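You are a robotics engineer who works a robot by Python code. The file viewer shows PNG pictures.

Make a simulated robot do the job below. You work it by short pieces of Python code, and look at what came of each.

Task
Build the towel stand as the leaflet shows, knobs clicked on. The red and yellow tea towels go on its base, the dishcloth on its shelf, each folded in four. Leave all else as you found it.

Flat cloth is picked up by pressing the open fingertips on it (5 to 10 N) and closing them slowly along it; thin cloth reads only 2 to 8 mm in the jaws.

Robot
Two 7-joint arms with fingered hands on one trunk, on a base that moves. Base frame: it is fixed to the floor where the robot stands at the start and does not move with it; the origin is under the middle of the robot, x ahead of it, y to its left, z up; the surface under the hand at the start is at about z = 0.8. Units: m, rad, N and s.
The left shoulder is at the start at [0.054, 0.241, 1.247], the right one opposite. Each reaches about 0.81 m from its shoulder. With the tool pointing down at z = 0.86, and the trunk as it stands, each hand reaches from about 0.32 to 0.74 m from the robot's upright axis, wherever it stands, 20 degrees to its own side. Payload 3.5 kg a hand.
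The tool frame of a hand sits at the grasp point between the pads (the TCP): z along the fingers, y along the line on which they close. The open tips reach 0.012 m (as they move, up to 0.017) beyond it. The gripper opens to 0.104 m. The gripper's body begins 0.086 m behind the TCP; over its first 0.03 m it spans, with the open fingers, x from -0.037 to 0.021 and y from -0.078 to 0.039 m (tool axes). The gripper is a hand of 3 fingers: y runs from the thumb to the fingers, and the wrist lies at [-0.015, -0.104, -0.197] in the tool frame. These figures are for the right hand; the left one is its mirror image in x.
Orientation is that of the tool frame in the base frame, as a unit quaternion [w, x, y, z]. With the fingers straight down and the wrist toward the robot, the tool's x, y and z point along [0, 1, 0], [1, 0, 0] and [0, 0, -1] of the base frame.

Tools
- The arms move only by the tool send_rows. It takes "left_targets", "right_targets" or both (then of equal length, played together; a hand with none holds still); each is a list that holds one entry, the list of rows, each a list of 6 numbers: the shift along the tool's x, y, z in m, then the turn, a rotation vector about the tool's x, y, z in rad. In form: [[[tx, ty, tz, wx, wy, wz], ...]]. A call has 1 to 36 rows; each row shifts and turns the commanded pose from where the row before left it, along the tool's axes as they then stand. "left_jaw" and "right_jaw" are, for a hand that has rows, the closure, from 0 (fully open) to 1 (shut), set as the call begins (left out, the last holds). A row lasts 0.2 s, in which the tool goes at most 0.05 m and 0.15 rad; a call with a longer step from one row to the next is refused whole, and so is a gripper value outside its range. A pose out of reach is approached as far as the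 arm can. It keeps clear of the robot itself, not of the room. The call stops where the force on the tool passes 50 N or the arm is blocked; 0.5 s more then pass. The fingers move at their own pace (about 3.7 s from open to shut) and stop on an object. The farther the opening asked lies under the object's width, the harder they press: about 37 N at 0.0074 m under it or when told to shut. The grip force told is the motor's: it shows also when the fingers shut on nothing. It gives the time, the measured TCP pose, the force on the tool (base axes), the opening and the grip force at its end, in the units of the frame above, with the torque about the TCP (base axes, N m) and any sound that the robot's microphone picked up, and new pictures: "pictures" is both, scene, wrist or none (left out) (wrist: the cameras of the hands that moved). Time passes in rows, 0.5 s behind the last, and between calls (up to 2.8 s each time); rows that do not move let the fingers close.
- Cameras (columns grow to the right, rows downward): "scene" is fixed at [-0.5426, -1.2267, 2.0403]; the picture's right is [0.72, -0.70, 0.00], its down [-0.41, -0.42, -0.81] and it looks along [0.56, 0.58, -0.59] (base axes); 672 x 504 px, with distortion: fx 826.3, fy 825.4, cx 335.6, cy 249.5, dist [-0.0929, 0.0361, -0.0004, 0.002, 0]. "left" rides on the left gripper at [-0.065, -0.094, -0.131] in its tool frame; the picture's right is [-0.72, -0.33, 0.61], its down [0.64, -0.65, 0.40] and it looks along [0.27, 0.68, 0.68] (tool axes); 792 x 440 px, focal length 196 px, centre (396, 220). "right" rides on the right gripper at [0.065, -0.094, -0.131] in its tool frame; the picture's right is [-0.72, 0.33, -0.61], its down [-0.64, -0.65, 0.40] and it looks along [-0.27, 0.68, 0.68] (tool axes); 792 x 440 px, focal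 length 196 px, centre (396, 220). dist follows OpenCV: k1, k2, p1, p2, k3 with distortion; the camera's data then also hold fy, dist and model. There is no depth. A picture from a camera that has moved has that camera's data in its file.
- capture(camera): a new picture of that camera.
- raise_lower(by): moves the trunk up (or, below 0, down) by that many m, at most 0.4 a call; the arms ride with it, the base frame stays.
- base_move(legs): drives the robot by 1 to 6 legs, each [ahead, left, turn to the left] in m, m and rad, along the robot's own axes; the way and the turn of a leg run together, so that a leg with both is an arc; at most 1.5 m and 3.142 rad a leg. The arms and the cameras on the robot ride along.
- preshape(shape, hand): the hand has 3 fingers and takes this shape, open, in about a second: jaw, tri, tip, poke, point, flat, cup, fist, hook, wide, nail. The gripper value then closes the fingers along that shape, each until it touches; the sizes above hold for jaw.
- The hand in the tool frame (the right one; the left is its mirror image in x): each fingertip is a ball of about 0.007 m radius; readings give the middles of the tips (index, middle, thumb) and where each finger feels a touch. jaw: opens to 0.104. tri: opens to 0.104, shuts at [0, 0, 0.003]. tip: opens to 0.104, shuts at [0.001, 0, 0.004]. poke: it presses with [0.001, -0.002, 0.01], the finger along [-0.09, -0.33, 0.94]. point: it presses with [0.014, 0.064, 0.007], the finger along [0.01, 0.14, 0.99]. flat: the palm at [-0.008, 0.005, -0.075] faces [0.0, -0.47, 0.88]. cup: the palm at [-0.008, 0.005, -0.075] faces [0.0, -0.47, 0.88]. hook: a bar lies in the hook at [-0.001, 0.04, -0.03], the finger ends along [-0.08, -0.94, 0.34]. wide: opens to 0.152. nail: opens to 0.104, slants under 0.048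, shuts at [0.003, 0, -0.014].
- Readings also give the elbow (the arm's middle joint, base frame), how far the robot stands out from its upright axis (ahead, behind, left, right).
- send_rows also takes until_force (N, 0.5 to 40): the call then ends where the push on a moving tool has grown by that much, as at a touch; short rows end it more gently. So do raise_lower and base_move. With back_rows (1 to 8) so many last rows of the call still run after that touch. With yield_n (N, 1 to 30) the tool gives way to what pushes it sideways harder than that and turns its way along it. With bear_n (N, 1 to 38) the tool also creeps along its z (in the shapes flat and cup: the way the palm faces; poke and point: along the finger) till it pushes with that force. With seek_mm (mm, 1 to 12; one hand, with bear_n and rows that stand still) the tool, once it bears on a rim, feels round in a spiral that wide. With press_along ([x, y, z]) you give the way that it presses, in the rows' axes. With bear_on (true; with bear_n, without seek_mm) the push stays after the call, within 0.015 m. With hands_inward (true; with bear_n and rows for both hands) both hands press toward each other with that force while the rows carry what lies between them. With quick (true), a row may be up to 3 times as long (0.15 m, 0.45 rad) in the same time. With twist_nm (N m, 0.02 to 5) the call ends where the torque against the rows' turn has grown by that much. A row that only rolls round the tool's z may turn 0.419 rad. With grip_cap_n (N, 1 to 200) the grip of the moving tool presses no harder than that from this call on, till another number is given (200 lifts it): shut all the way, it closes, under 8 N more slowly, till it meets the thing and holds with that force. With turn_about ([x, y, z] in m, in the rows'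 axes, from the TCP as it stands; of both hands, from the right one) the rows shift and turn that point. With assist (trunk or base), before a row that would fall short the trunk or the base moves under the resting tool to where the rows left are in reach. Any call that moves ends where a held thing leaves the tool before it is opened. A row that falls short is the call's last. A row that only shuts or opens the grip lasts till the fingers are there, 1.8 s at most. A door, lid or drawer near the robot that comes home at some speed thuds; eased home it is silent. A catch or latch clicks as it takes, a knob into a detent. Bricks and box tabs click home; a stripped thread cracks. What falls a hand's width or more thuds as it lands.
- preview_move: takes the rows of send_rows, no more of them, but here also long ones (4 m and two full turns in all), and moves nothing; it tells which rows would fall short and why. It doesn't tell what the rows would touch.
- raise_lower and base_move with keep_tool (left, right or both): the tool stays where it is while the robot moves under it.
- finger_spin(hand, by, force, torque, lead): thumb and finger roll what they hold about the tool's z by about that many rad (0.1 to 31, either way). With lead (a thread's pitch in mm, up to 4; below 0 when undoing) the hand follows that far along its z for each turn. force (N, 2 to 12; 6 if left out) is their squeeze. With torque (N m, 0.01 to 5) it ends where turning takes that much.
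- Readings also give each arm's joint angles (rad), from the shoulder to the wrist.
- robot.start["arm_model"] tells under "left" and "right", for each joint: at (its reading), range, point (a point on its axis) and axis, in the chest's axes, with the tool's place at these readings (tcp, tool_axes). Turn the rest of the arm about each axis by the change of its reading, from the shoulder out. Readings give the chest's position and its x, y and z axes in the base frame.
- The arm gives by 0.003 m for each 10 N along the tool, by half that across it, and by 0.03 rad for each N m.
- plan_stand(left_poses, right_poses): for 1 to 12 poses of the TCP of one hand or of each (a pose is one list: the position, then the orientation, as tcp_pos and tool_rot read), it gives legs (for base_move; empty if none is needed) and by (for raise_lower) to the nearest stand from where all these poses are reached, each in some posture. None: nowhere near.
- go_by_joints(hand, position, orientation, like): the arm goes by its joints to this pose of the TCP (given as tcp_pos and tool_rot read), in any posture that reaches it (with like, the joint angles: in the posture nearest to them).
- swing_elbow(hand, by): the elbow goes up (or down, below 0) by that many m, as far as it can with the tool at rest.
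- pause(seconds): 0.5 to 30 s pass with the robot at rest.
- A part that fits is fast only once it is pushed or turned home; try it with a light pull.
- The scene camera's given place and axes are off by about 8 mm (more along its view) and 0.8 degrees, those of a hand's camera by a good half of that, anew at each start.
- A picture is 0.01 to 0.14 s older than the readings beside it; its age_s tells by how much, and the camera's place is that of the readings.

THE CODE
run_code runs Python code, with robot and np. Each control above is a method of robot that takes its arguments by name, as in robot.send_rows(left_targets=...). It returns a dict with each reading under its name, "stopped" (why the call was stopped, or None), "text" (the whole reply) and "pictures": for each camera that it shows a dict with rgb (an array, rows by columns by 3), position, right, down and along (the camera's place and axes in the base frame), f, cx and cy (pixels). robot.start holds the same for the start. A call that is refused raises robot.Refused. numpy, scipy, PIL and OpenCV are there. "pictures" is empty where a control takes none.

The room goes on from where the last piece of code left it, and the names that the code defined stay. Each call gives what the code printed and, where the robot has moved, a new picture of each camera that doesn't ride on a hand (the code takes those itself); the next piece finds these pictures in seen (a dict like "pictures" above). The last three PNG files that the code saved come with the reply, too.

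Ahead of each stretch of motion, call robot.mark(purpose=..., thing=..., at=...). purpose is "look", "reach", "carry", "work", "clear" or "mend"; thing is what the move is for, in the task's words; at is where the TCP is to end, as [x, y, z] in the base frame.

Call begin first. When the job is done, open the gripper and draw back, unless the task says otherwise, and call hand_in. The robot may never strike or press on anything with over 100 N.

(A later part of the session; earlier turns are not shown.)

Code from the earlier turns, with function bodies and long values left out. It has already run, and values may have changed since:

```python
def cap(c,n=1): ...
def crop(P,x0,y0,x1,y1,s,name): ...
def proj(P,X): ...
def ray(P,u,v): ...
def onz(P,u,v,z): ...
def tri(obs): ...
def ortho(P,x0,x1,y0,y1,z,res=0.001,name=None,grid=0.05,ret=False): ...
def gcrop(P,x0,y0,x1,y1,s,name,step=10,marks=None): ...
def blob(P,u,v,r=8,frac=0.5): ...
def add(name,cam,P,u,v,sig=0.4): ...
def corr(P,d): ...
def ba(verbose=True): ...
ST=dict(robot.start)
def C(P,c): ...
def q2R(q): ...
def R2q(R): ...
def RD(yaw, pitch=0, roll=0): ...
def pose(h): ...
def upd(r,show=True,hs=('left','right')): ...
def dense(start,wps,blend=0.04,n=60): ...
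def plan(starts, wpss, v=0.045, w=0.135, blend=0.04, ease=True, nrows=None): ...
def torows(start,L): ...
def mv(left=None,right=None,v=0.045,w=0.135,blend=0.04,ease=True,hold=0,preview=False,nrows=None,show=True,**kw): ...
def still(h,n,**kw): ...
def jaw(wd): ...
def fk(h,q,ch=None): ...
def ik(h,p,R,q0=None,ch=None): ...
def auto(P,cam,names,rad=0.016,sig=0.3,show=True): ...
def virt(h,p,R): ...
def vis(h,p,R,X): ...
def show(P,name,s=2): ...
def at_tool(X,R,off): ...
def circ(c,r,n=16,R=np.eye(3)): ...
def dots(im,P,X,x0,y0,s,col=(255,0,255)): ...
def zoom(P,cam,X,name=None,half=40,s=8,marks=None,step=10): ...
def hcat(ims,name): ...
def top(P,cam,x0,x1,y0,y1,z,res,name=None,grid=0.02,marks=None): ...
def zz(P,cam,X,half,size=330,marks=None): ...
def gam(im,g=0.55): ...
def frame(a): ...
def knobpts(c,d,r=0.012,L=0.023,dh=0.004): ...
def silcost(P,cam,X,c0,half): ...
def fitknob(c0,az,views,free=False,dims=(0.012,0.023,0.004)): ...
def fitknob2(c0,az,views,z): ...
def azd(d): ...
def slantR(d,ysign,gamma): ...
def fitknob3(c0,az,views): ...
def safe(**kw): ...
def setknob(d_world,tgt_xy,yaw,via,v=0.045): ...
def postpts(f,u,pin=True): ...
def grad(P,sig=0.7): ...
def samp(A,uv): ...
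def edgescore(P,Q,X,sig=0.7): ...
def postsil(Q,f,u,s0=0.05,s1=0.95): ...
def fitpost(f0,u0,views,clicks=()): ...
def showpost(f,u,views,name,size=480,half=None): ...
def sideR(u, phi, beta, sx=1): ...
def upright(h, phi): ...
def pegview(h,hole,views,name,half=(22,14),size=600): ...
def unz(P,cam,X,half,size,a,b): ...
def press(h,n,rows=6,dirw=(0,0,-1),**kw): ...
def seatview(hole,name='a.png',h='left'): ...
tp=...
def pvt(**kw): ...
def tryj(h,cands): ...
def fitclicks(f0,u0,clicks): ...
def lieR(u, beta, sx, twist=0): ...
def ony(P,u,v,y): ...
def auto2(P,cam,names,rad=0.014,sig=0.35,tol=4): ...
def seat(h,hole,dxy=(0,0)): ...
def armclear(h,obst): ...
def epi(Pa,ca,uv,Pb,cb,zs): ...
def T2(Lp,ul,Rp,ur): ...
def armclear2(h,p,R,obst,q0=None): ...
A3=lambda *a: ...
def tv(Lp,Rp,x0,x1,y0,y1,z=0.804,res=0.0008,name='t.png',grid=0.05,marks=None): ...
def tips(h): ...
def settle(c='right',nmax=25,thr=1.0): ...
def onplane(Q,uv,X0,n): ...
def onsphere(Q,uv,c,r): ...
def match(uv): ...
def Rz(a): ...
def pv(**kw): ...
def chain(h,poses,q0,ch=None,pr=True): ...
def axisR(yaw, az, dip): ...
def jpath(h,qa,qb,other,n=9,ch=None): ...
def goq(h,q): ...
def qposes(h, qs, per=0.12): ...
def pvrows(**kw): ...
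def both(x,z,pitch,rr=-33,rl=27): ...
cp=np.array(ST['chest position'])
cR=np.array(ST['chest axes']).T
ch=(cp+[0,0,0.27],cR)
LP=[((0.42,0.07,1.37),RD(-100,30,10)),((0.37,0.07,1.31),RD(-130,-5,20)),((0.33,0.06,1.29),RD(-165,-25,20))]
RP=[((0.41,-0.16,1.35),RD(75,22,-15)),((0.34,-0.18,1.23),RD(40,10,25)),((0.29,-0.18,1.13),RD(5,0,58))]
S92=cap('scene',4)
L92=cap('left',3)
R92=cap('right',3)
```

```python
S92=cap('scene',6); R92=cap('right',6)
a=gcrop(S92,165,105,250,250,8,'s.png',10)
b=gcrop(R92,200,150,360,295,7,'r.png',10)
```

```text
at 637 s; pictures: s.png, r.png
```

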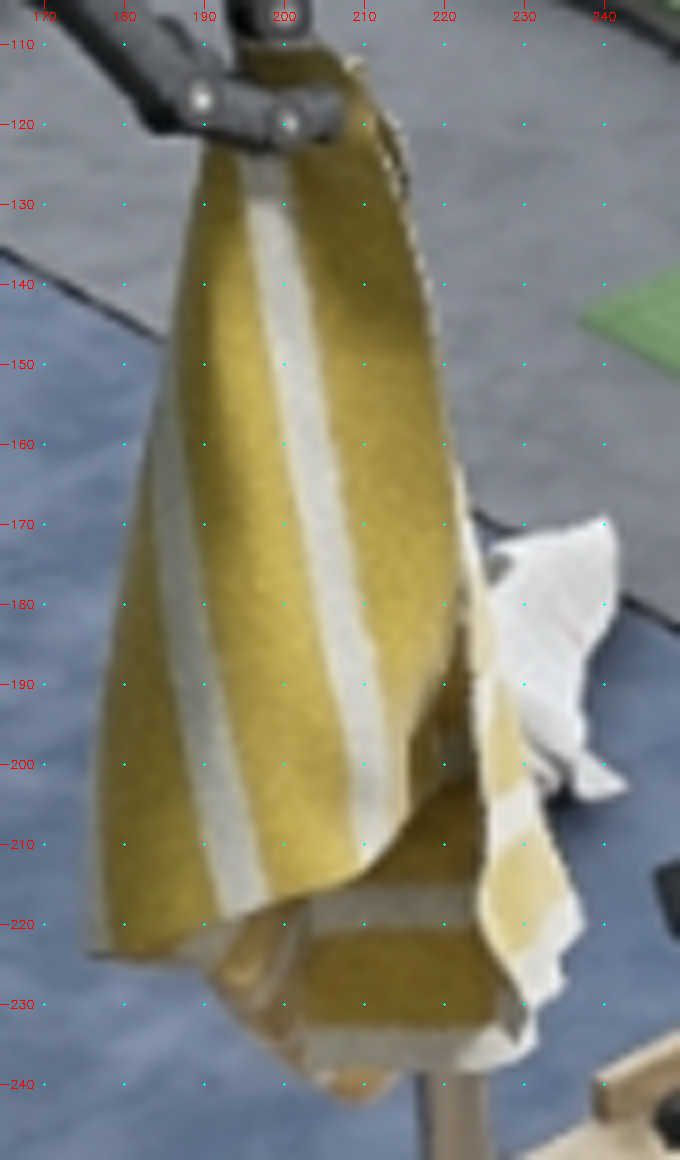

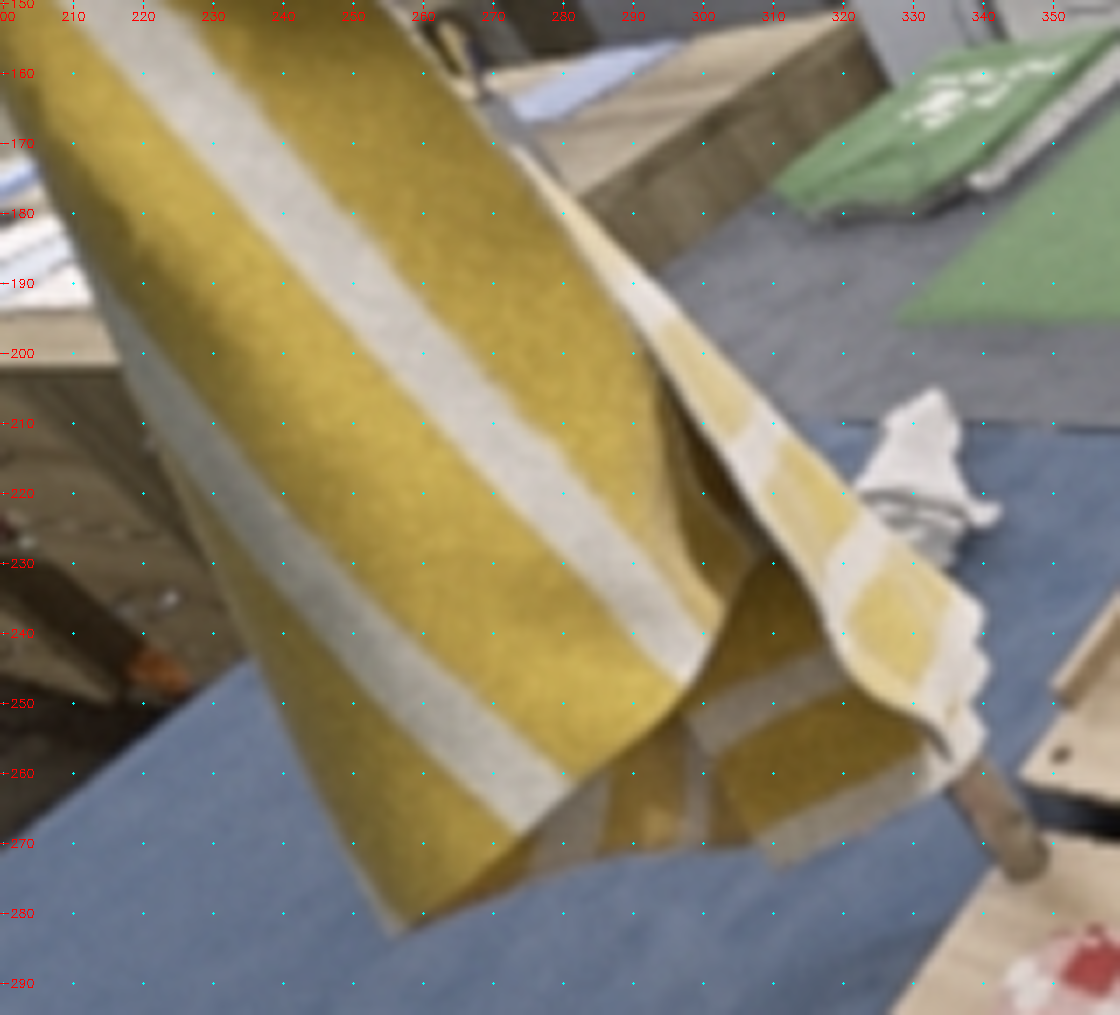

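```python
QS=C(S92,'scene');QR=C(R92,'right'); pl=pose('left')[0]
for nm,a,b in (('s1',(211,211),(299,245)),('s1b',(209,213),(297,249)),('s1a',(214,207),(301,241)),('s2',(195,218),(278,265)),('s3',(176,224),(256,283)),('M',(222.5,201),(307,229)),('kink',(222,177),(294,203)),('hem',(218,145),(256,152)),('C',(229,233),(335,258)),('wh',(202,238),(310,273))):
    X,e=tri([(QS,*a),(QR,*b)]); print(nm,np.round(X,3),np.round(e,1).tolist(),'dist %.3f'%np.linalg.norm(X-pl))
print(np.round(QR['position'],3))
```

```text
s1 [0.318 0.036 1.077] [[-0.0, 0.1], [-0.1, -0.2]] dist 0.216
s1b [0.31  0.033 1.076] [[-0.0, 0.2], [-0.1, -0.3]] dist 0.218
s1a [0.324 0.034 1.083] [[-0.2, 1.1], [-0.4, -1.4]] dist 0.210
s2 [0.275 0.035 1.078] [[0.0, 0.1], [-0.1, -0.1]] dist 0.221
s3 [0.243 0.063 1.066] [[-0.0, -0.5], [0.4, 0.6]] dist 0.242
M [0.341 0.024 1.095] [[-0.4, 0.9], [-0.0, -1.3]] dist 0.199
kink [0.371 0.064 1.126] [[-1.1, 1.0], [0.8, -1.6]] dist 0.170
hem [0.357 0.045 1.22 ] [[0.1, -0.0], [-0.1, 0.1]] dist 0.078
C [0.34  0.008 1.023] [[0.1, 0.1], [-0.2, -0.1]] dist 0.274
wh [0.315 0.079 0.987] [[-0.2, -0.4], [0.4, 0.3]] dist 0.305
[ 0.202 -0.261  1.252]
at 637 s; pictures: none, as the robot has not moved
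```

```python
cp=np.array(ST['chest position']); cR=np.array(ST['chest axes']).T; print(cp)
def Rzy(z,y):
    z=np.array(z,float); z/=np.linalg.norm(z); y=np.array(y,float); y=y-(y@z)*z; y/=np.linalg.norm(y); return np.stack([np.cross(y,z),y,z],1)
def az(a,e=0): a,e=np.radians([a,e]); return np.array([np.cos(a)*np.cos(e),np.sin(a)*np.cos(e),np.sin(e)])
zs=cp[2]
print('left')
for yaw,pi,ro in ((-110,45,0),(-125,35,20),(-135,20,30),(-150,-10,50),(-165,-45,40),(-165,-60,20)):
    for pos in ((0.36,0.02,zs+0.05),(0.36,0.02,zs+0.18),(0.32,-0.04,zs+0.12)):
        q,e,ea,pts=ik('left',np.array(pos),RD(yaw,pi,ro)); print(yaw,pi,ro,np.round(np.array(pos)-[0,0,zs],2),np.round(q,2),round(e,3),round(ea,2))
print('right')
for n,hd in ((-10,80),(-10,100),(-35,55),(-35,80),(-70,50)):
    for pos in ((0.37,0.0,zs-0.14),(0.37,0.0,zs-0.01),(0.33,-0.06,zs-0.07)):
        q,e,ea,pts=ik('right',np.array(pos),Rzy(az(hd,35),az(n))); print(n,hd,np.round(np.array(pos)-[0,0,zs],2),np.round(q,2),round(e,3),round(ea,2),np.round(pts[3]-[0,0,zs],2))
```

```text
[-0.1052 -0.0193  1.523 ]
left
-110 45 0 [0.36 0.02 0.05] [ 1.41  0.22 -0.54  0.92  2.18 -1.67 -0.98] 0.0 0.0
-110 45 0 [0.36 0.02 0.18] [ 1.92  0.03 -0.43  0.2   2.05 -1.88 -1.06] 0.003 0.01
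-110 45 0 [ 0.32 -0.04  0.12] [ 1.51  0.14 -0.55  1.05  2.16 -1.52 -0.77] 0.0 0.0
-125 35 20 [0.36 0.02 0.05] [ 1.44  0.25 -0.55  1.02  2.09 -1.68 -1.18] 0.0 0.0
-125 35 20 [0.36 0.02 0.18] [ 1.98  0.03 -0.47  0.21  1.98 -1.92 -1.33] 0.0 0.0
-125 35 20 [ 0.32 -0.04  0.12] [ 1.56  0.14 -0.55  1.09  2.07 -1.57 -0.98] 0.0 0.0
-135 20 30 [0.36 0.02 0.05] [ 1.51  0.23 -0.58  1.05  2.   -1.76 -1.37] 0.0 0.0
-135 20 30 [0.36 0.02 0.18] [ 2.06  0.01 -0.61  0.2   1.97 -1.98 -1.59] 0.004 0.01
-135 20 30 [ 0.32 -0.04  0.12] [ 1.65  0.11 -0.58  1.06  1.99 -1.69 -1.19] 0.0 0.0
-150 -10 50 [0.36 0.02 0.05] [ 1.48  0.3  -0.58  1.35  1.84 -1.75 -1.81] 0.0 0.0
-150 -10 50 [0.36 0.02 0.18] [ 1.9   0.14 -0.57  0.8   1.86 -1.91 -1.89] 0.0 0.0
-150 -10 50 [ 0.32 -0.04  0.12] [ 1.66  0.15 -0.59  1.29  1.84 -1.73 -1.63] 0.0 0.0
-165 -45 40 [0.36 0.02 0.05] [ 1.6   0.29 -0.74  1.54  1.59 -1.87 -2.08] 0.0 0.0
-165 -45 40 [0.36 0.02 0.18] [ 2.01  0.15 -0.78  1.01  1.69 -1.98 -2.23] 0.0 0.0
-165 -45 40 [ 0.32 -0.04  0.12] [ 1.81  0.1  -0.74  1.38  1.63 -1.91 -1.95] 0.0 0.0
-165 -60 20 [0.36 0.02 0.05] [ 1.73  0.21 -0.94  1.64  1.36 -1.98 -1.82] 0.0 0.0
-165 -60 20 [0.36 0.02 0.18] [ 2.13  0.11 -1.03  1.14  1.55 -1.98 -2.04] 0.0 0.0
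-165 -60 20 [ 0.32 -0.04  0.12] [ 1.99  0.02 -0.98  1.4   1.49 -1.98 -1.75] 0.0 0.0
right
-10 80 [ 0.37  0.   -0.14] [ 0.07 -0.32 -0.1   1.64  1.86 -0.63 -0.02] 0.0 0.0 [-0.04 -0.16 -0.28]
-10 80 [ 0.37  0.   -0.01] [ 0.19 -0.37 -0.16  1.94  1.14 -0.56  0.77] 0.0 0.0 [-0.   -0.15 -0.27]
-10 80 [ 0.33 -0.06 -0.07] [ 0.01 -0.07 -0.19  2.04  1.59 -0.44  0.54] 0.0 0.0 [-0.06 -0.23 -0.3 ]
-10 100 [ 0.37  0.   -0.14] [ 0.27 -0.25 -0.03  1.37  2.02 -0.97 -0.11] 0.0 0.0 [ 0.02 -0.18 -0.27]
-10 100 [ 0.37  0.   -0.01] [ 0.37 -0.15 -0.19  1.71  1.8  -0.64  0.37] 0.0 0.0 [ 0.05 -0.21 -0.27]
-10 100 [ 0.33 -0.06 -0.07] [ 0.16 -0.06 -0.09  1.8   1.98 -0.79  0.24] 0.0 0.0 [-0.01 -0.24 -0.29]
-35 55 [ 0.37  0.   -0.14] [ 0.15 -0.   -0.68  1.66  1.06  0.52  0.84] 0.0 0.0 [-0.02 -0.24 -0.3 ]
-35 55 [ 0.37  0.   -0.01] [ 0.19 -0.2  -0.55  1.97  2.02  0.32 -0.3 ] 0.0 0.0 [-0.01 -0.19 -0.28]
-35 55 [ 0.33 -0.06 -0.07] [-0.1  -0.13 -0.41  2.1   1.42  0.09  0.33] 0.0 0.0 [-0.09 -0.21 -0.3 ]
-35 80 [ 0.37  0.   -0.14] [ 0.11 -0.37 -0.05  1.5   2.14 -0.75 -0.52] 0.0 0.0 [-0.03 -0.15 -0.28]
-35 80 [ 0.37  0.   -0.01] [ 0.21 -0.31 -0.22  1.84  1.65 -0.4   0.1 ] 0.0 0.0 [-0.   -0.16 -0.27]
-35 80 [ 0.33 -0.06 -0.07] [-0.01 -0.26 -0.08  1.94  1.87 -0.6  -0.06] 0.0 0.0 [-0.06 -0.18 -0.29]
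-70 50 [ 0.37  0.   -0.14] [ 0.22 -0.05 -0.72  1.47  0.83  0.83  0.76] 0.0 0.0 [ 0.   -0.23 -0.29]
-70 50 [ 0.37  0.   -0.01] [ 0.21 -0.22 -0.57  1.82  1.07  0.43  0.31] 0.0 0.0 [-0.   -0.18 -0.28]
-70 50 [ 0.33 -0.06 -0.07] [ 0.05  0.04 -0.6   1.95  0.99  0.55  0.54] 0.0 0.0 [-0.05 -0.26 -0.3 ]
at 637 s; pictures: none, as the robot has not moved
```

```python
LP=[((0.35,0.01,1.59),RD(-135,20,30))]
RP=[((0.37,-0.17,1.285),Rzy(az(88,35),az(-15)))]
robot.mark(purpose='mend',thing='yellow tea towel',at=[0.37,-0.17,1.285])
safe(left=LP,right=RP,v=0.04,w=0.13,right_jaw=jaw(0.05),hold=2)
print(ST['left_joint angles'],ST['right_joint angles'])
settle('right')
S93=cap('scene',6); L93=cap('left',3); R93=cap('right',6)
gcrop(S93,130,0,330,220,5,'s.png',10); show(L93,'l.png'); show(R93,'r.png')
```

```text
t 639.9 stopped: None
  left [0.3503 0.0115 1.5902] yaw -134.9 z [ 0.15 -0.57 -0.81] F [-1.0, 1.4, -2.7] w 0.0 g 26.3
  right [ 0.3705 -0.1696  1.2852] yaw -6.5 z [0.03 0.82 0.57] F [3.0, 2.6, 2.8] w 0.0506 g 0.0
  | left_mean force: [-0.88, 1.45, -2.75] | right_mean force: [2.86, 2.85, 2.81] | left joints allow a turn about the tool's z of: [0.524, -4.538] | right joints allow a turn about the tool's z of: [2.269, -0.698]
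[1.539, 0.236, -0.602, 1.08, 2.026, -1.733, -1.325] [0.188, 0.042, 0.122, 1.182, 2.34, -1.133, -0.265]
settled after 6 t None 0
at 642 s; pictures: scene, s.png, l.png, r.png
```

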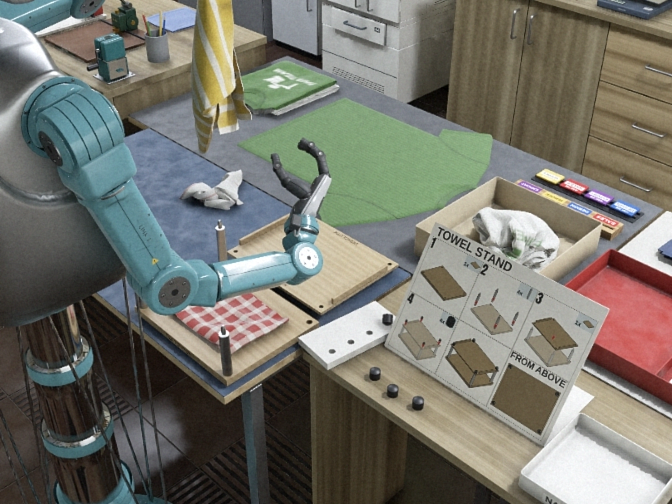

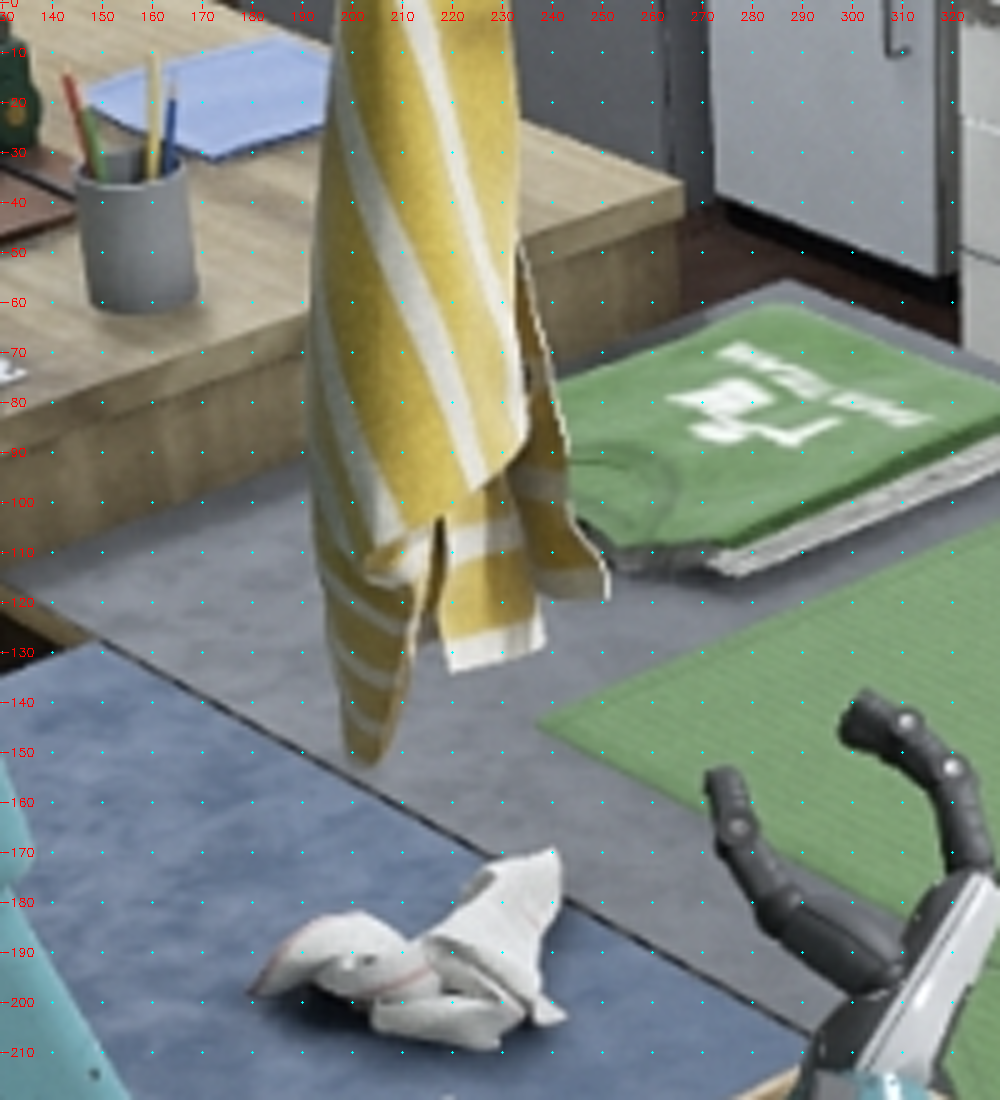

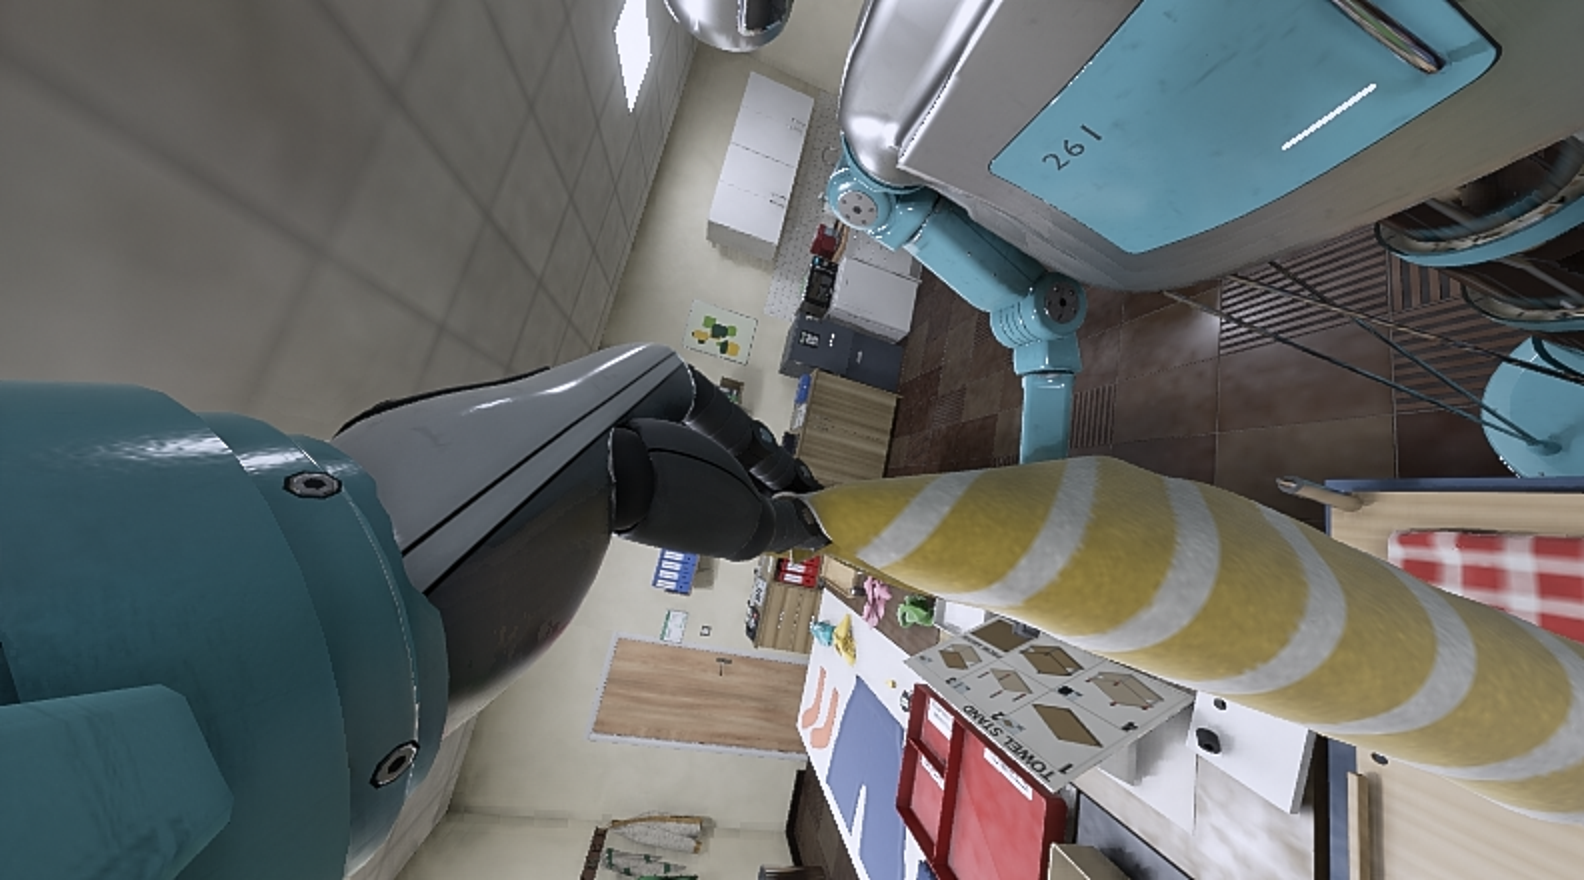

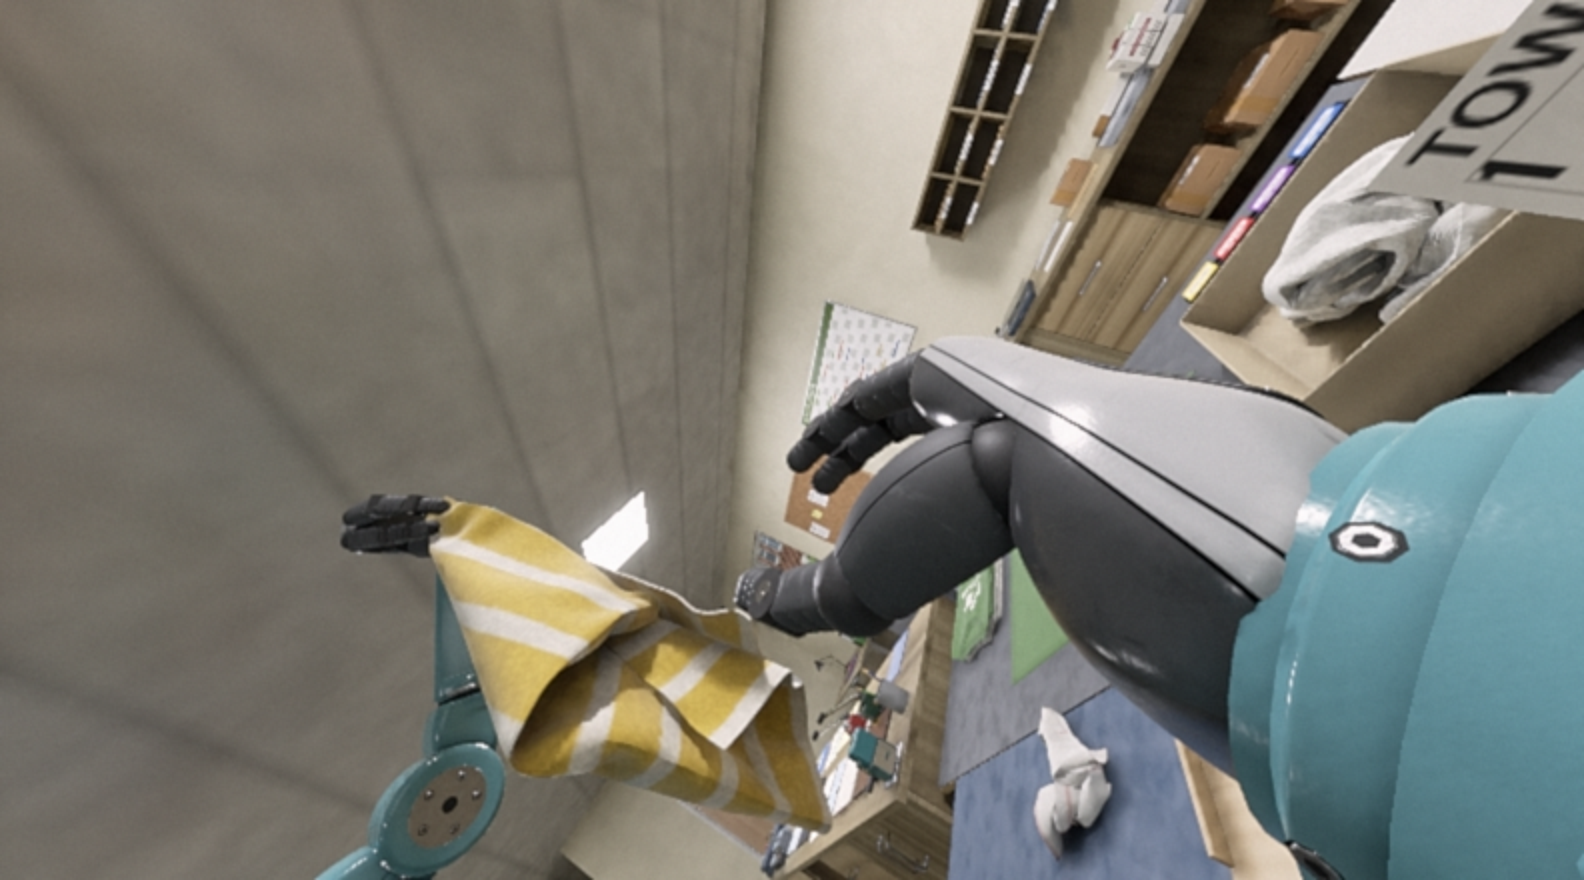

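```python
R93=cap('right',10)
b=gcrop(R93,240,265,420,425,7,'r.png',10)
a=gcrop(S93,185,30,260,160,9,'s.png',10)
```

```text
at 642 s; pictures: r.png, s.png
```

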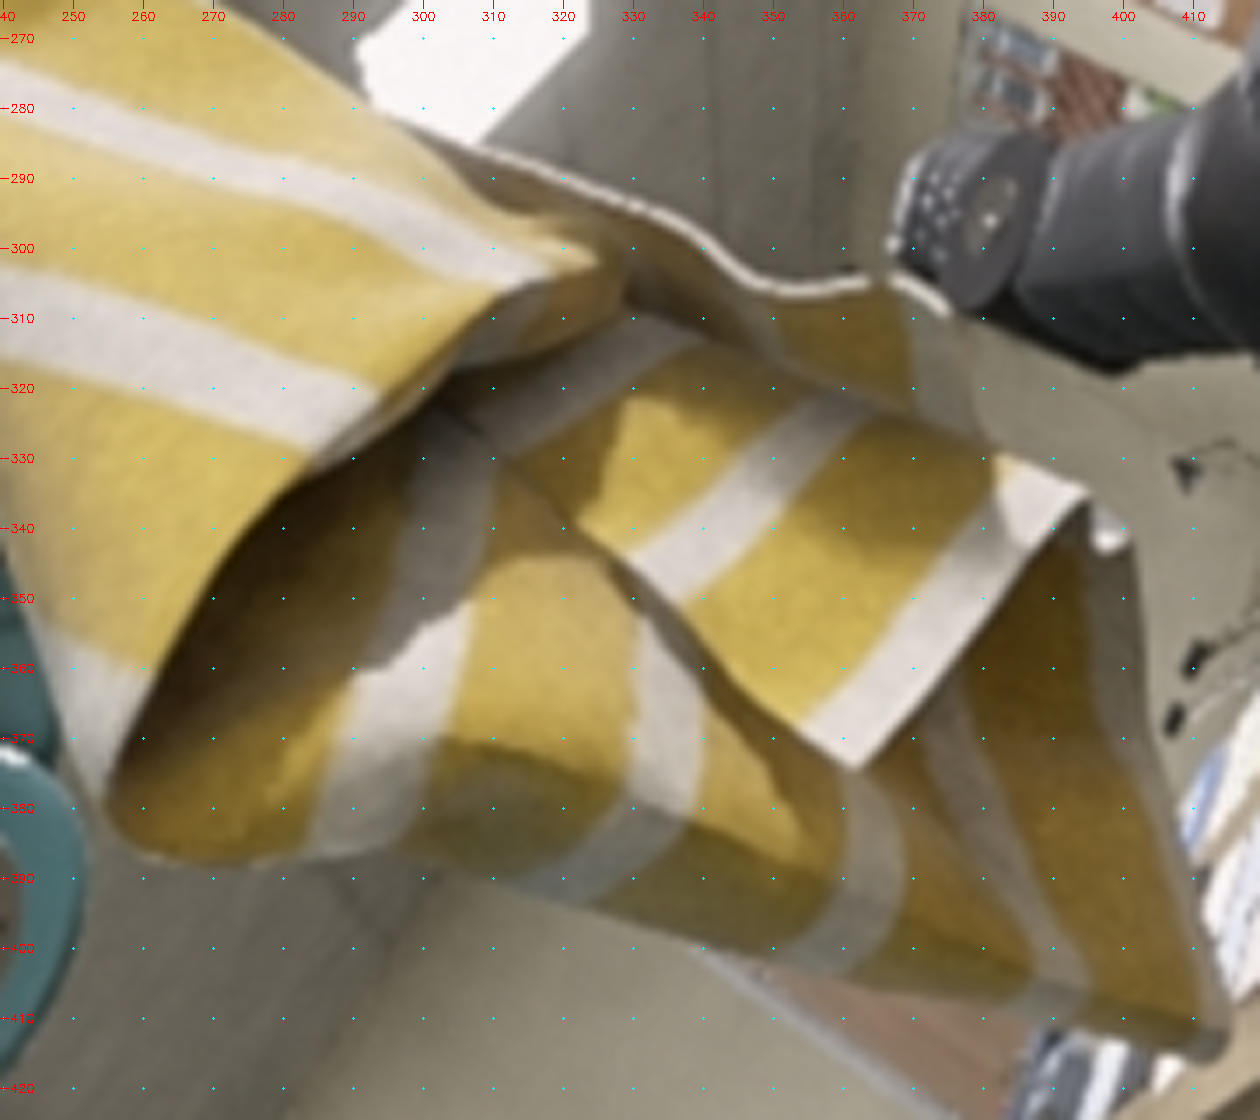

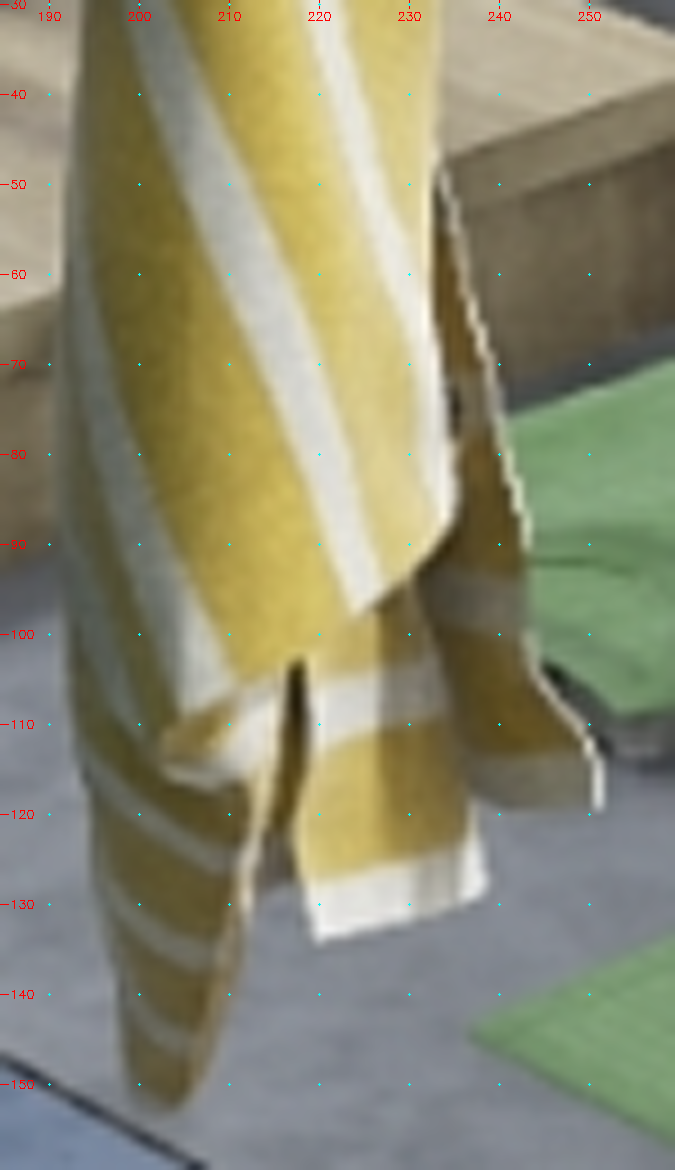

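```python
QS=C(S93,'scene');QR=C(R93,'right'); pl=pose('left')[0]
PT={}
for nm,a,b in (('s1',(233,89),(313,305)),('s2',(225,96),(289,327)),('s3',(207,108),(258,368)),('s4',(210,116),(290,386)),('M',(235,82),(326,302)),('inC',(220,134),(361,374)),('inF',(238,129),(395,335)),('in6',(218,110),(333,347)),('in6b',(233,106),(360,322)),('outC',(251,119),(375,309)),('out6',(243,97),(345,302)),('bot',(203,153),(413,415))):
    X,e=tri([(QS,*a),(QR,*b)]); PT[nm]=X; print(nm,np.round(X,3),np.round(e,1).tolist(),'dist %.3f'%np.linalg.norm(X-pl))
print(np.round(QR['position'],3))
for r_ in (0.205,0.215,0.225): print(r_,onsphere(QR,(326,302),pl,r_),onsphere(QR,(305,317),pl,r_))
print(ST['right_fingertips'])
```

```text
s1 [ 0.349 -0.034  1.376] [[0.7, -0.4], [-0.3, 1.3]] dist 0.220
s2 [ 0.315 -0.049  1.375] [[-0.6, 0.3], [0.3, -1.3]] dist 0.226
s3 [ 0.271 -0.053  1.368] [[0.6, -0.5], [-0.5, 1.9]] dist 0.245
s4 [ 0.28  -0.04   1.339] [[-1.7, 1.7], [0.8, -6.0]] dist 0.266
M [ 0.371 -0.01   1.375] [[-0.1, 0.1], [0.0, -0.2]] dist 0.217
inC [ 0.32  -0.018  1.282] [[-0.1, 0.1], [-0.0, -0.2]] dist 0.311
inF [0.382 0.003 1.264] [[0.5, -0.3], [0.0, 1.1]] dist 0.327
in6 [ 0.328 -0.007  1.329] [[0.5, -0.3], [-0.1, 1.0]] dist 0.263
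in6b [0.374 0.004 1.318] [[0.5, -0.3], [-0.1, 0.9]] dist 0.273
outC [ 0.383 -0.039  1.301] [[0.0, -0.0], [-0.0, 0.0]] dist 0.295
out6 [ 0.377 -0.025  1.346] [[0.1, -0.0], [-0.0, 0.2]] dist 0.249
bot [0.329 0.062 1.204] [[-0.1, 0.2], [-0.1, -0.4]] dist 0.390
[ 0.265 -0.299  1.254]
0.205 [array([0.382, 0.022, 1.388]), array([0.417, 0.118, 1.428])] [array([ 0.341, -0.007,  1.386]), array([0.387, 0.171, 1.467])]
0.215 [array([ 0.372, -0.005,  1.377]), array([0.426, 0.144, 1.439])] [array([ 0.336, -0.024,  1.379]), array([0.391, 0.188, 1.474])]
0.225 [array([ 0.365, -0.025,  1.369]), array([0.434, 0.164, 1.447])] [array([ 0.333, -0.039,  1.372]), array([0.395, 0.203, 1.481])]
[[0.0063, 0.0319, 0.0041], [-0.0112, 0.0315, 0.0042], [-0.0002, -0.0343, 0.0026]]
at 642 s; pictures: none, as the robot has not moved
```

```python
RG=Rzy(az(78,45),az(-50)); print(np.round(RG,3))
RP=[((0.338,-0.085,1.345),RG),((0.339,-0.046,1.363),RG)]
print(pv(right=RP+[((0.347,-0.029,1.396),RG)]))
chain('right',RP+[((0.347,-0.029,1.396),RG)],ST['right_joint angles'])
robot.mark(purpose='mend',thing='yellow tea towel',at=[0.347,-0.029,1.396])
safe(right=RP,v=0.025,w=0.1,right_jaw=jaw(0.032),hold=2,blend=0.02)
settle('right')
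S94=cap('scene',6); R94=cap('right',8)
tp=tips('right'); print(np.round(tp,3))
gcrop(S94,170,20,300,170,7,'s.png',10); gcrop(R94,280,170,480,370,5,'r.png',10)
```

```text
[[-0.602  0.785  0.147]
 [-0.505 -0.516  0.692]
 [ 0.619  0.342  0.707]]
right hand would fall short: row 5, 6, 7, 8 (row 5: the arm would meet the robot's body; short by 0.009 m and 0.035 rad; another posture of the arm reaches the last pose;
[ 0.338 -0.085  1.345] [ 0.1  -0.37  0.17  1.31  2.45 -1.16 -0.85] 0.0 0.0 elbow [-0.03 -0.15  1.24] forearm down 17
[ 0.339 -0.046  1.363] [ 0.09 -0.37  0.02  1.33  2.54 -1.06 -0.97] 0.0 0.0 elbow [-0.03 -0.15  1.25] forearm down 14
[ 0.347 -0.029  1.396] [ 0.1  -0.37 -0.07  1.4   2.57 -0.94 -1.  ] 0.0 0.0 elbow [-0.03 -0.15  1.25] forearm down 7
Traceback (most recent call last):
  File "code278", line 6, in <module>
    safe(right=RP,v=0.025,w=0.1,right_jaw=jaw(0.032),hold=2,blend=0.02)
    ~~~~^^^^^^^^^^^^^^^^^^^^^^^^^^^^^^^^^^^^^^^^^^^^^^^^^^^^^^^^^^^^^^^
  File "code28", line 16, in safe
    if 'every row is in reach' not in t: raise RuntimeError(t)
                                         ^^^^^^^^^^^^^^^^^^^^^
RuntimeError: right hand would fall short: row 6, 7, 8, 9 (row 6: the arm would meet the robot's body; short by 0.01 m and 0.035 rad; another posture of the arm reaches the last pose; with assist the robot looks for a place from which the rows are in reach)
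right fingertips at the last pose, as now bent (base frame): [[0.361, -0.062, 1.38], [0.371, -0.053, 1.37], [0.312, -0.026, 1.353]]
at 642 s; pictures: scene
```

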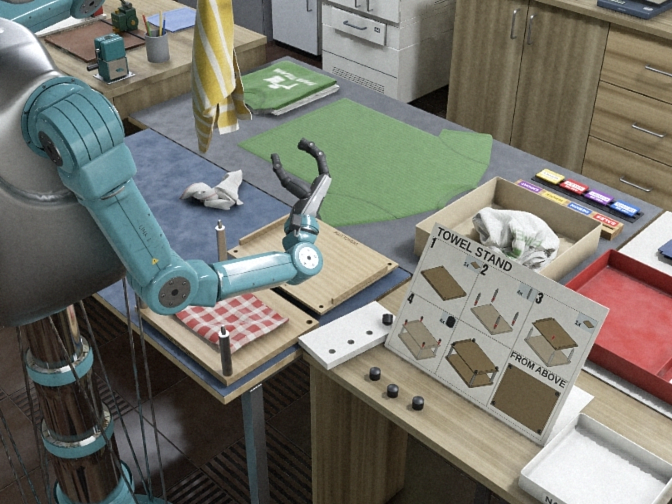

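```python
for hd,el,n in ((78,45,-50),(85,40,-40),(88,40,-35),(80,35,-40),(85,45,-35)):
    G=Rzy(az(hd,el),az(n))
    for d in ((0,0,0),(0,-0.05,0.02),(-0.02,-0.07,0.04)):
        d=np.array(d)
        RP=[(np.array(p)+d,G) for p in ((0.338,-0.085,1.345),(0.339,-0.046,1.363),(0.347,-0.029,1.396))]
        LP=[(pose('left')[0]+d,pose('left')[1])]*3
        print(hd,el,n,d,pv(right=RP,left=LP)[:110])
```

```text
78 45 -50 [0 0 0] right hand would fall short: row 5, 6, 7, 8 (row 5: the arm would meet the robot's body; short by 0.009 m and 
78 45 -50 [ 0.   -0.05  0.02] right hand would fall short: row 6, 7, 8 (row 6: the arm would meet the robot's body; short by 0.007 m and 0.0
78 45 -50 [-0.02 -0.07  0.04] right hand would fall short: row 7, 8 (row 7: the arm would meet the robot's body; short by 0.009 m and 0.0 ra
85 40 -40 [0 0 0] OK
85 40 -40 [ 0.   -0.05  0.02] OK
85 40 -40 [-0.02 -0.07  0.04] OK
88 40 -35 [0 0 0] OK
88 40 -35 [ 0.   -0.05  0.02] OK
88 40 -35 [-0.02 -0.07  0.04] OK
80 35 -40 [0 0 0] OK
80 35 -40 [ 0.   -0.05  0.02] OK
80 35 -40 [-0.02 -0.07  0.04] OK
85 45 -35 [0 0 0] right hand would fall short: row 5, 6 (row 5: the arm would meet the robot's body; short by 0.023 m and 0.0 ra
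85 45 -35 [ 0.   -0.05  0.02] OK
85 45 -35 [-0.02 -0.07  0.04] OK
at 642 s; pictures: scene
```

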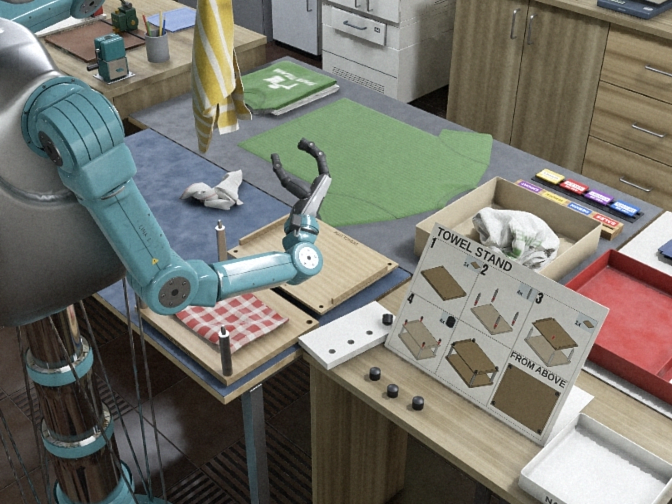

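```python
RG=Rzy(az(80,36),az(-40))
RP=[((0.338,-0.085,1.345),RG),((0.339,-0.046,1.363),RG)]
robot.mark(purpose='mend',thing='yellow tea towel',at=[0.347,-0.029,1.396])
safe(right=RP,v=0.025,w=0.1,right_jaw=jaw(0.034),hold=2,blend=0.02)
settle('right')
S94=cap('scene',6); R94=cap('right',8)
tp=tips('right'); print(np.round(tp,3))
gcrop(S94,170,20,300,170,7,'s.png',10); gcrop(R94,280,170,480,370,5,'r.png',10)
```

```text
t 644.6 stopped: None
  right [ 0.3379 -0.0455  1.3623] yaw -21.0 z [0.14 0.8  0.59] F [3.0, 3.2, 3.2] w 0.033 g 0.1
  | left_mean force: [-0.79, 0.78, -2.21] | right_mean force: [3.06, 3.15, 3.09] | right joints allow a turn about the tool's z of: [3.665, 0.0]
settled after 1 t None 0
[[ 0.358 -0.053  1.375]
 [ 0.365 -0.045  1.363]
 [ 0.317 -0.034  1.357]]
at 645 s; pictures: scene, s.png, r.png
```

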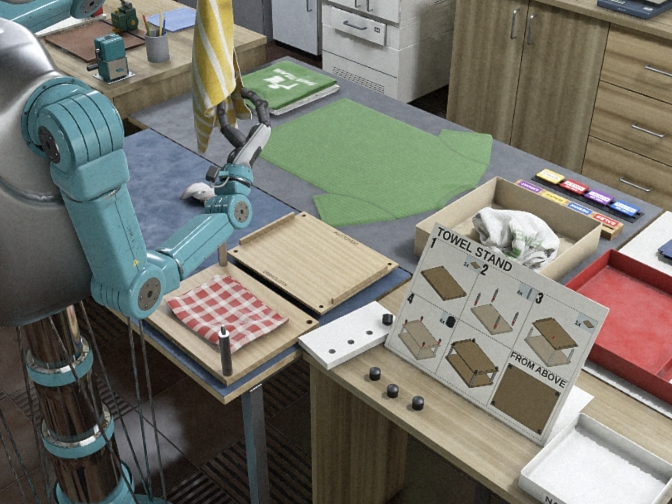

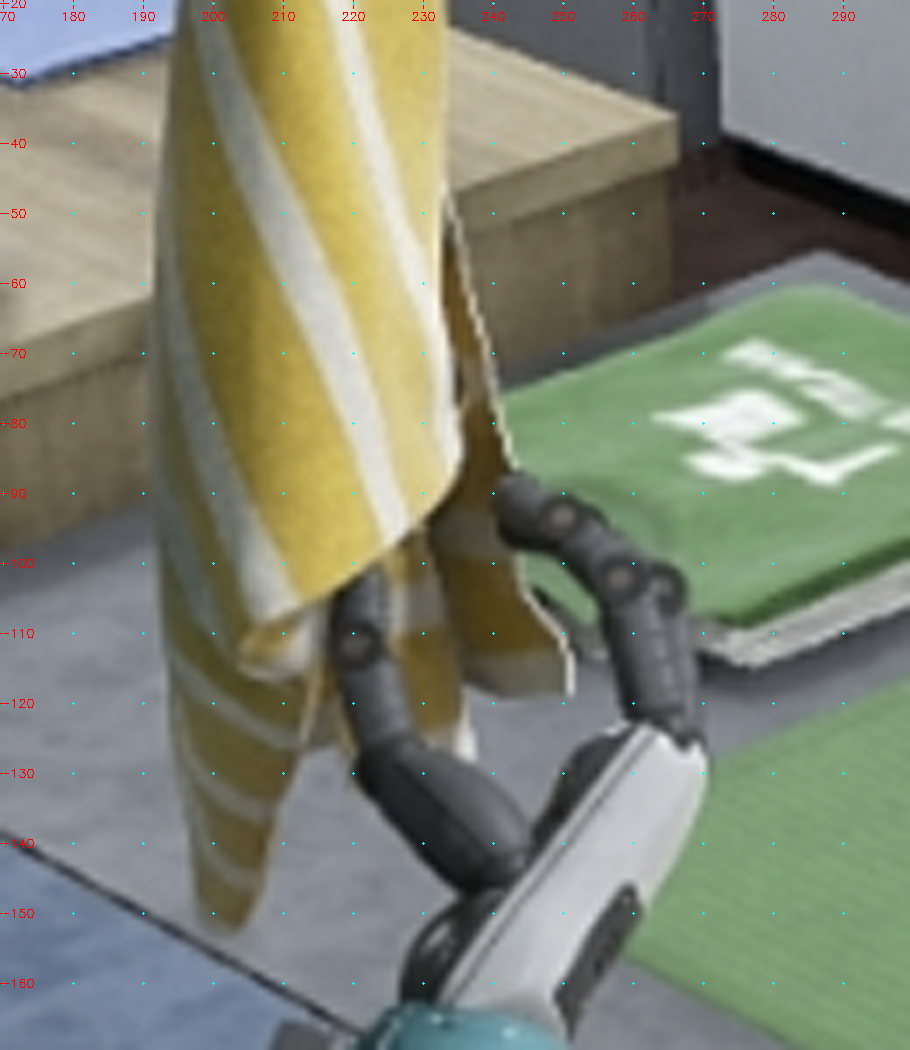

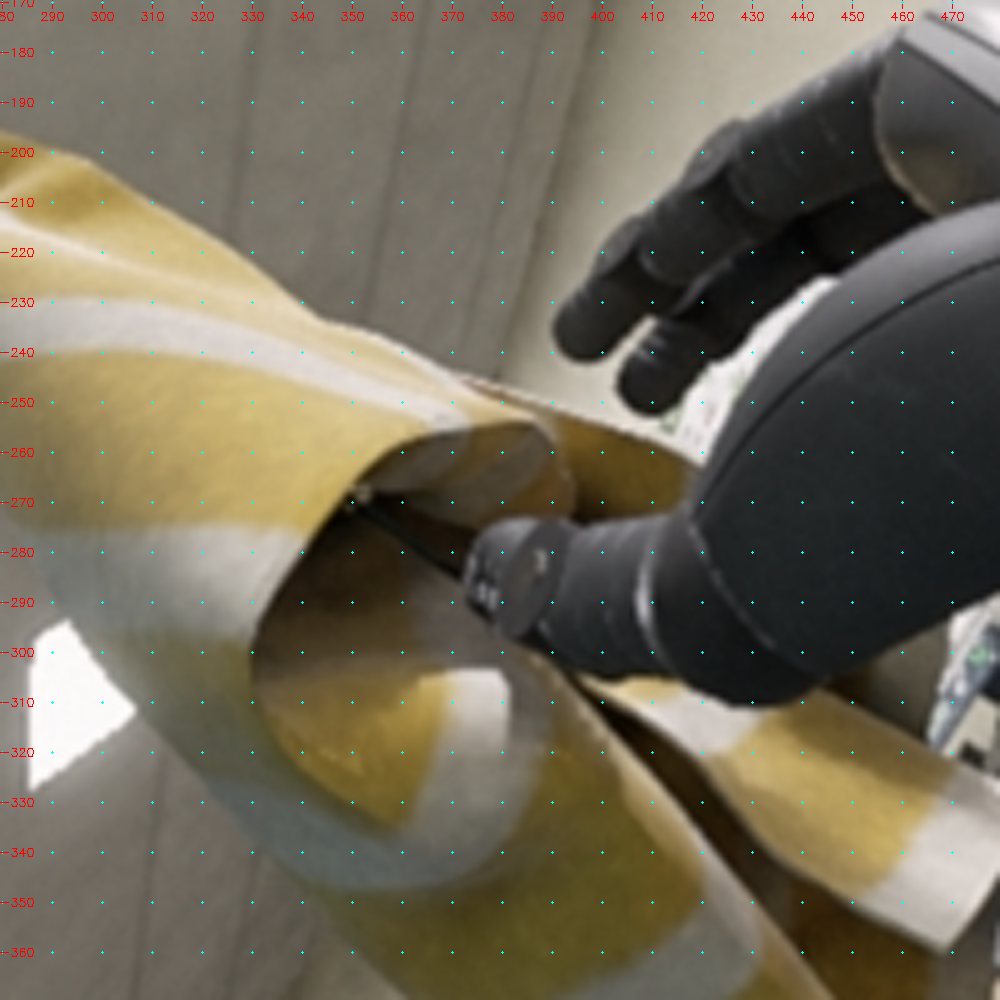

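```python
Q4=C(R94,'right'); Q3=C(R93,'right'); QS=C(S94,'scene')
for nm,a,b in (('s1',(313,305),(370,255.5)),('s2',(289,327),(335,284)),('M',(326,302),(388,256)),('lobe',(327,310),(394,269)),('lobe2',(318,315),(378,275)),('lobe3',(304,318),(356,269)),('in6',(333,347),(415,315)),('inC',(361,374),(468,360))):
    X,e=tri([(Q3,*a),(Q4,*b)]); print(nm,np.round(X,3),np.round(e,1).tolist())
for X in ((0.33,-0.017,1.388),(0.326,-0.02,1.388),(0.322,-0.022,1.388),tp[2]): print(X,np.round(proj(Q4,np.array(X)),0),np.round(proj(Q3,np.array(X)),0))
```

```text
s1 [ 0.356 -0.015  1.391] [[-3.5, -1.6], [4.0, 3.3]]
s2 [0.325 0.014 1.408] [[-1.9, -0.8], [2.2, 1.8]]
M [ 0.368 -0.017  1.377] [[-3.0, -1.7], [3.5, 3.1]]
lobe [ 0.361 -0.013  1.367] [[-1.0, -0.7], [1.2, 1.3]]
lobe2 [ 0.353 -0.001  1.378] [[-1.4, -0.9], [1.6, 1.6]]
lobe3 [ 0.339 -0.005  1.393] [[-3.8, -1.6], [4.3, 3.5]]
in6 [ 0.327 -0.014  1.327] [[0.3, 0.4], [-0.4, -0.6]]
inC [ 0.32  -0.017  1.282] [[0.1, 0.2], [-0.2, -0.4]]
Traceback (most recent call last):
  File "code281", line 4, in <module>
    for X in ((0.33,-0.017,1.388),(0.326,-0.02,1.388),(0.322,-0.022,1.388),tp[2]): print(X,np.round(proj(Q4,np.array(X)),0),np.round(proj(Q3,np.array(X)),0))
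                                                                                           ~~~~~~~~^^^^^^^^^^^^^^^^^^^^^^^^
ValueError: setting an array element with a sequence. The requested array has an inhomogeneous shape after 2 dimensions. The detected shape was (2, 1) + inhomogeneous part.
at 645 s; pictures: none, as the robot has not moved
```

```python
for nm,a,b in (('s1',(233.5,88),(370,255.5)),('s1lo',(231.5,91.5),(366,256)),('s2',(225.5,96),(335,284)),('s2a',(227,94.5),(341,275)),('s2b',(223.5,98),(330,298)),('s3',(208,107),(362,340))):
    X,e=tri([(QS,*a),(Q4,*b)]); print(nm,np.round(X,3),np.round(e,1).tolist())
for X in ((0.33,-0.017,1.388),(0.326,-0.02,1.388),(0.322,-0.022,1.388),tp[2],tp[0]): print(X,proj(Q4,np.array(X)),proj(QS,np.array(X)))
pl=pose('left')[0]
for uv in ((388,256),(394,269),(378,275),(356,269)):
    print(uv,[onsphere(Q4,uv,pl,r_)[0] for r_ in (0.205,0.218)])
```

```text
s1 [ 0.338 -0.039  1.383] [[-2.9, -0.6], [4.5, -4.3]]
s1lo [ 0.328 -0.045  1.381] [[-2.9, -0.5], [4.9, -4.7]]
s2 [ 0.3   -0.047  1.379] [[-8.1, 0.6], [14.3, -18.1]]
s2a [ 0.306 -0.047  1.381] [[-7.0, 0.1], [12.2, -14.3]]
s2b [ 0.293 -0.046  1.375] [[-9.2, 1.3], [16.5, -23.1]]
s3 [ 0.291 -0.015  1.347] [[-3.3, 0.7], [4.9, -9.6]]
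(0.33, -0.017, 1.388) (array([[360.3178333 , 270.82115464]]), array([0.1823679])) (array([[220.05318199,  82.77309055]]), array([1.57560504]))
(0.326, -0.02, 1.388) (array([[357.97081051, 270.45004065]]), array([0.17778676])) (array([[219.34540901,  83.82617899]]), array([1.57156719]))
(0.322, -0.022, 1.388) (array([[355.32125593, 270.90728359]]), array([0.17364286])) (array([[218.31519924,  84.73107834]]), array([1.56811353]))
[ 0.31711656 -0.03448433  1.35749231] (array([[382.70471536, 282.39184943]]), array([0.1527472])) (array([[221.38948017, 102.10098417]]), array([1.57561712]))
[ 0.35775567 -0.05283299  1.37525491] (array([[396.3480199 , 235.29875115]]), array([0.184605])) (array([[243.42685147,  90.26979323]]), array([1.57787664]))
(388, 256) [array([ 0.383, -0.006,  1.389]), array([ 0.355, -0.029,  1.376])]
(394, 269) [array([0.41 , 0.03 , 1.386]), array([0.377, 0.   , 1.374])]
(378, 275) [array([0.365, 0.01 , 1.386]), array([ 0.34 , -0.015,  1.374])]
(356, 269) [array([ 0.325, -0.022,  1.39 ]), array([ 0.312, -0.036,  1.381])]
at 645 s; pictures: none, as the robot has not moved
```

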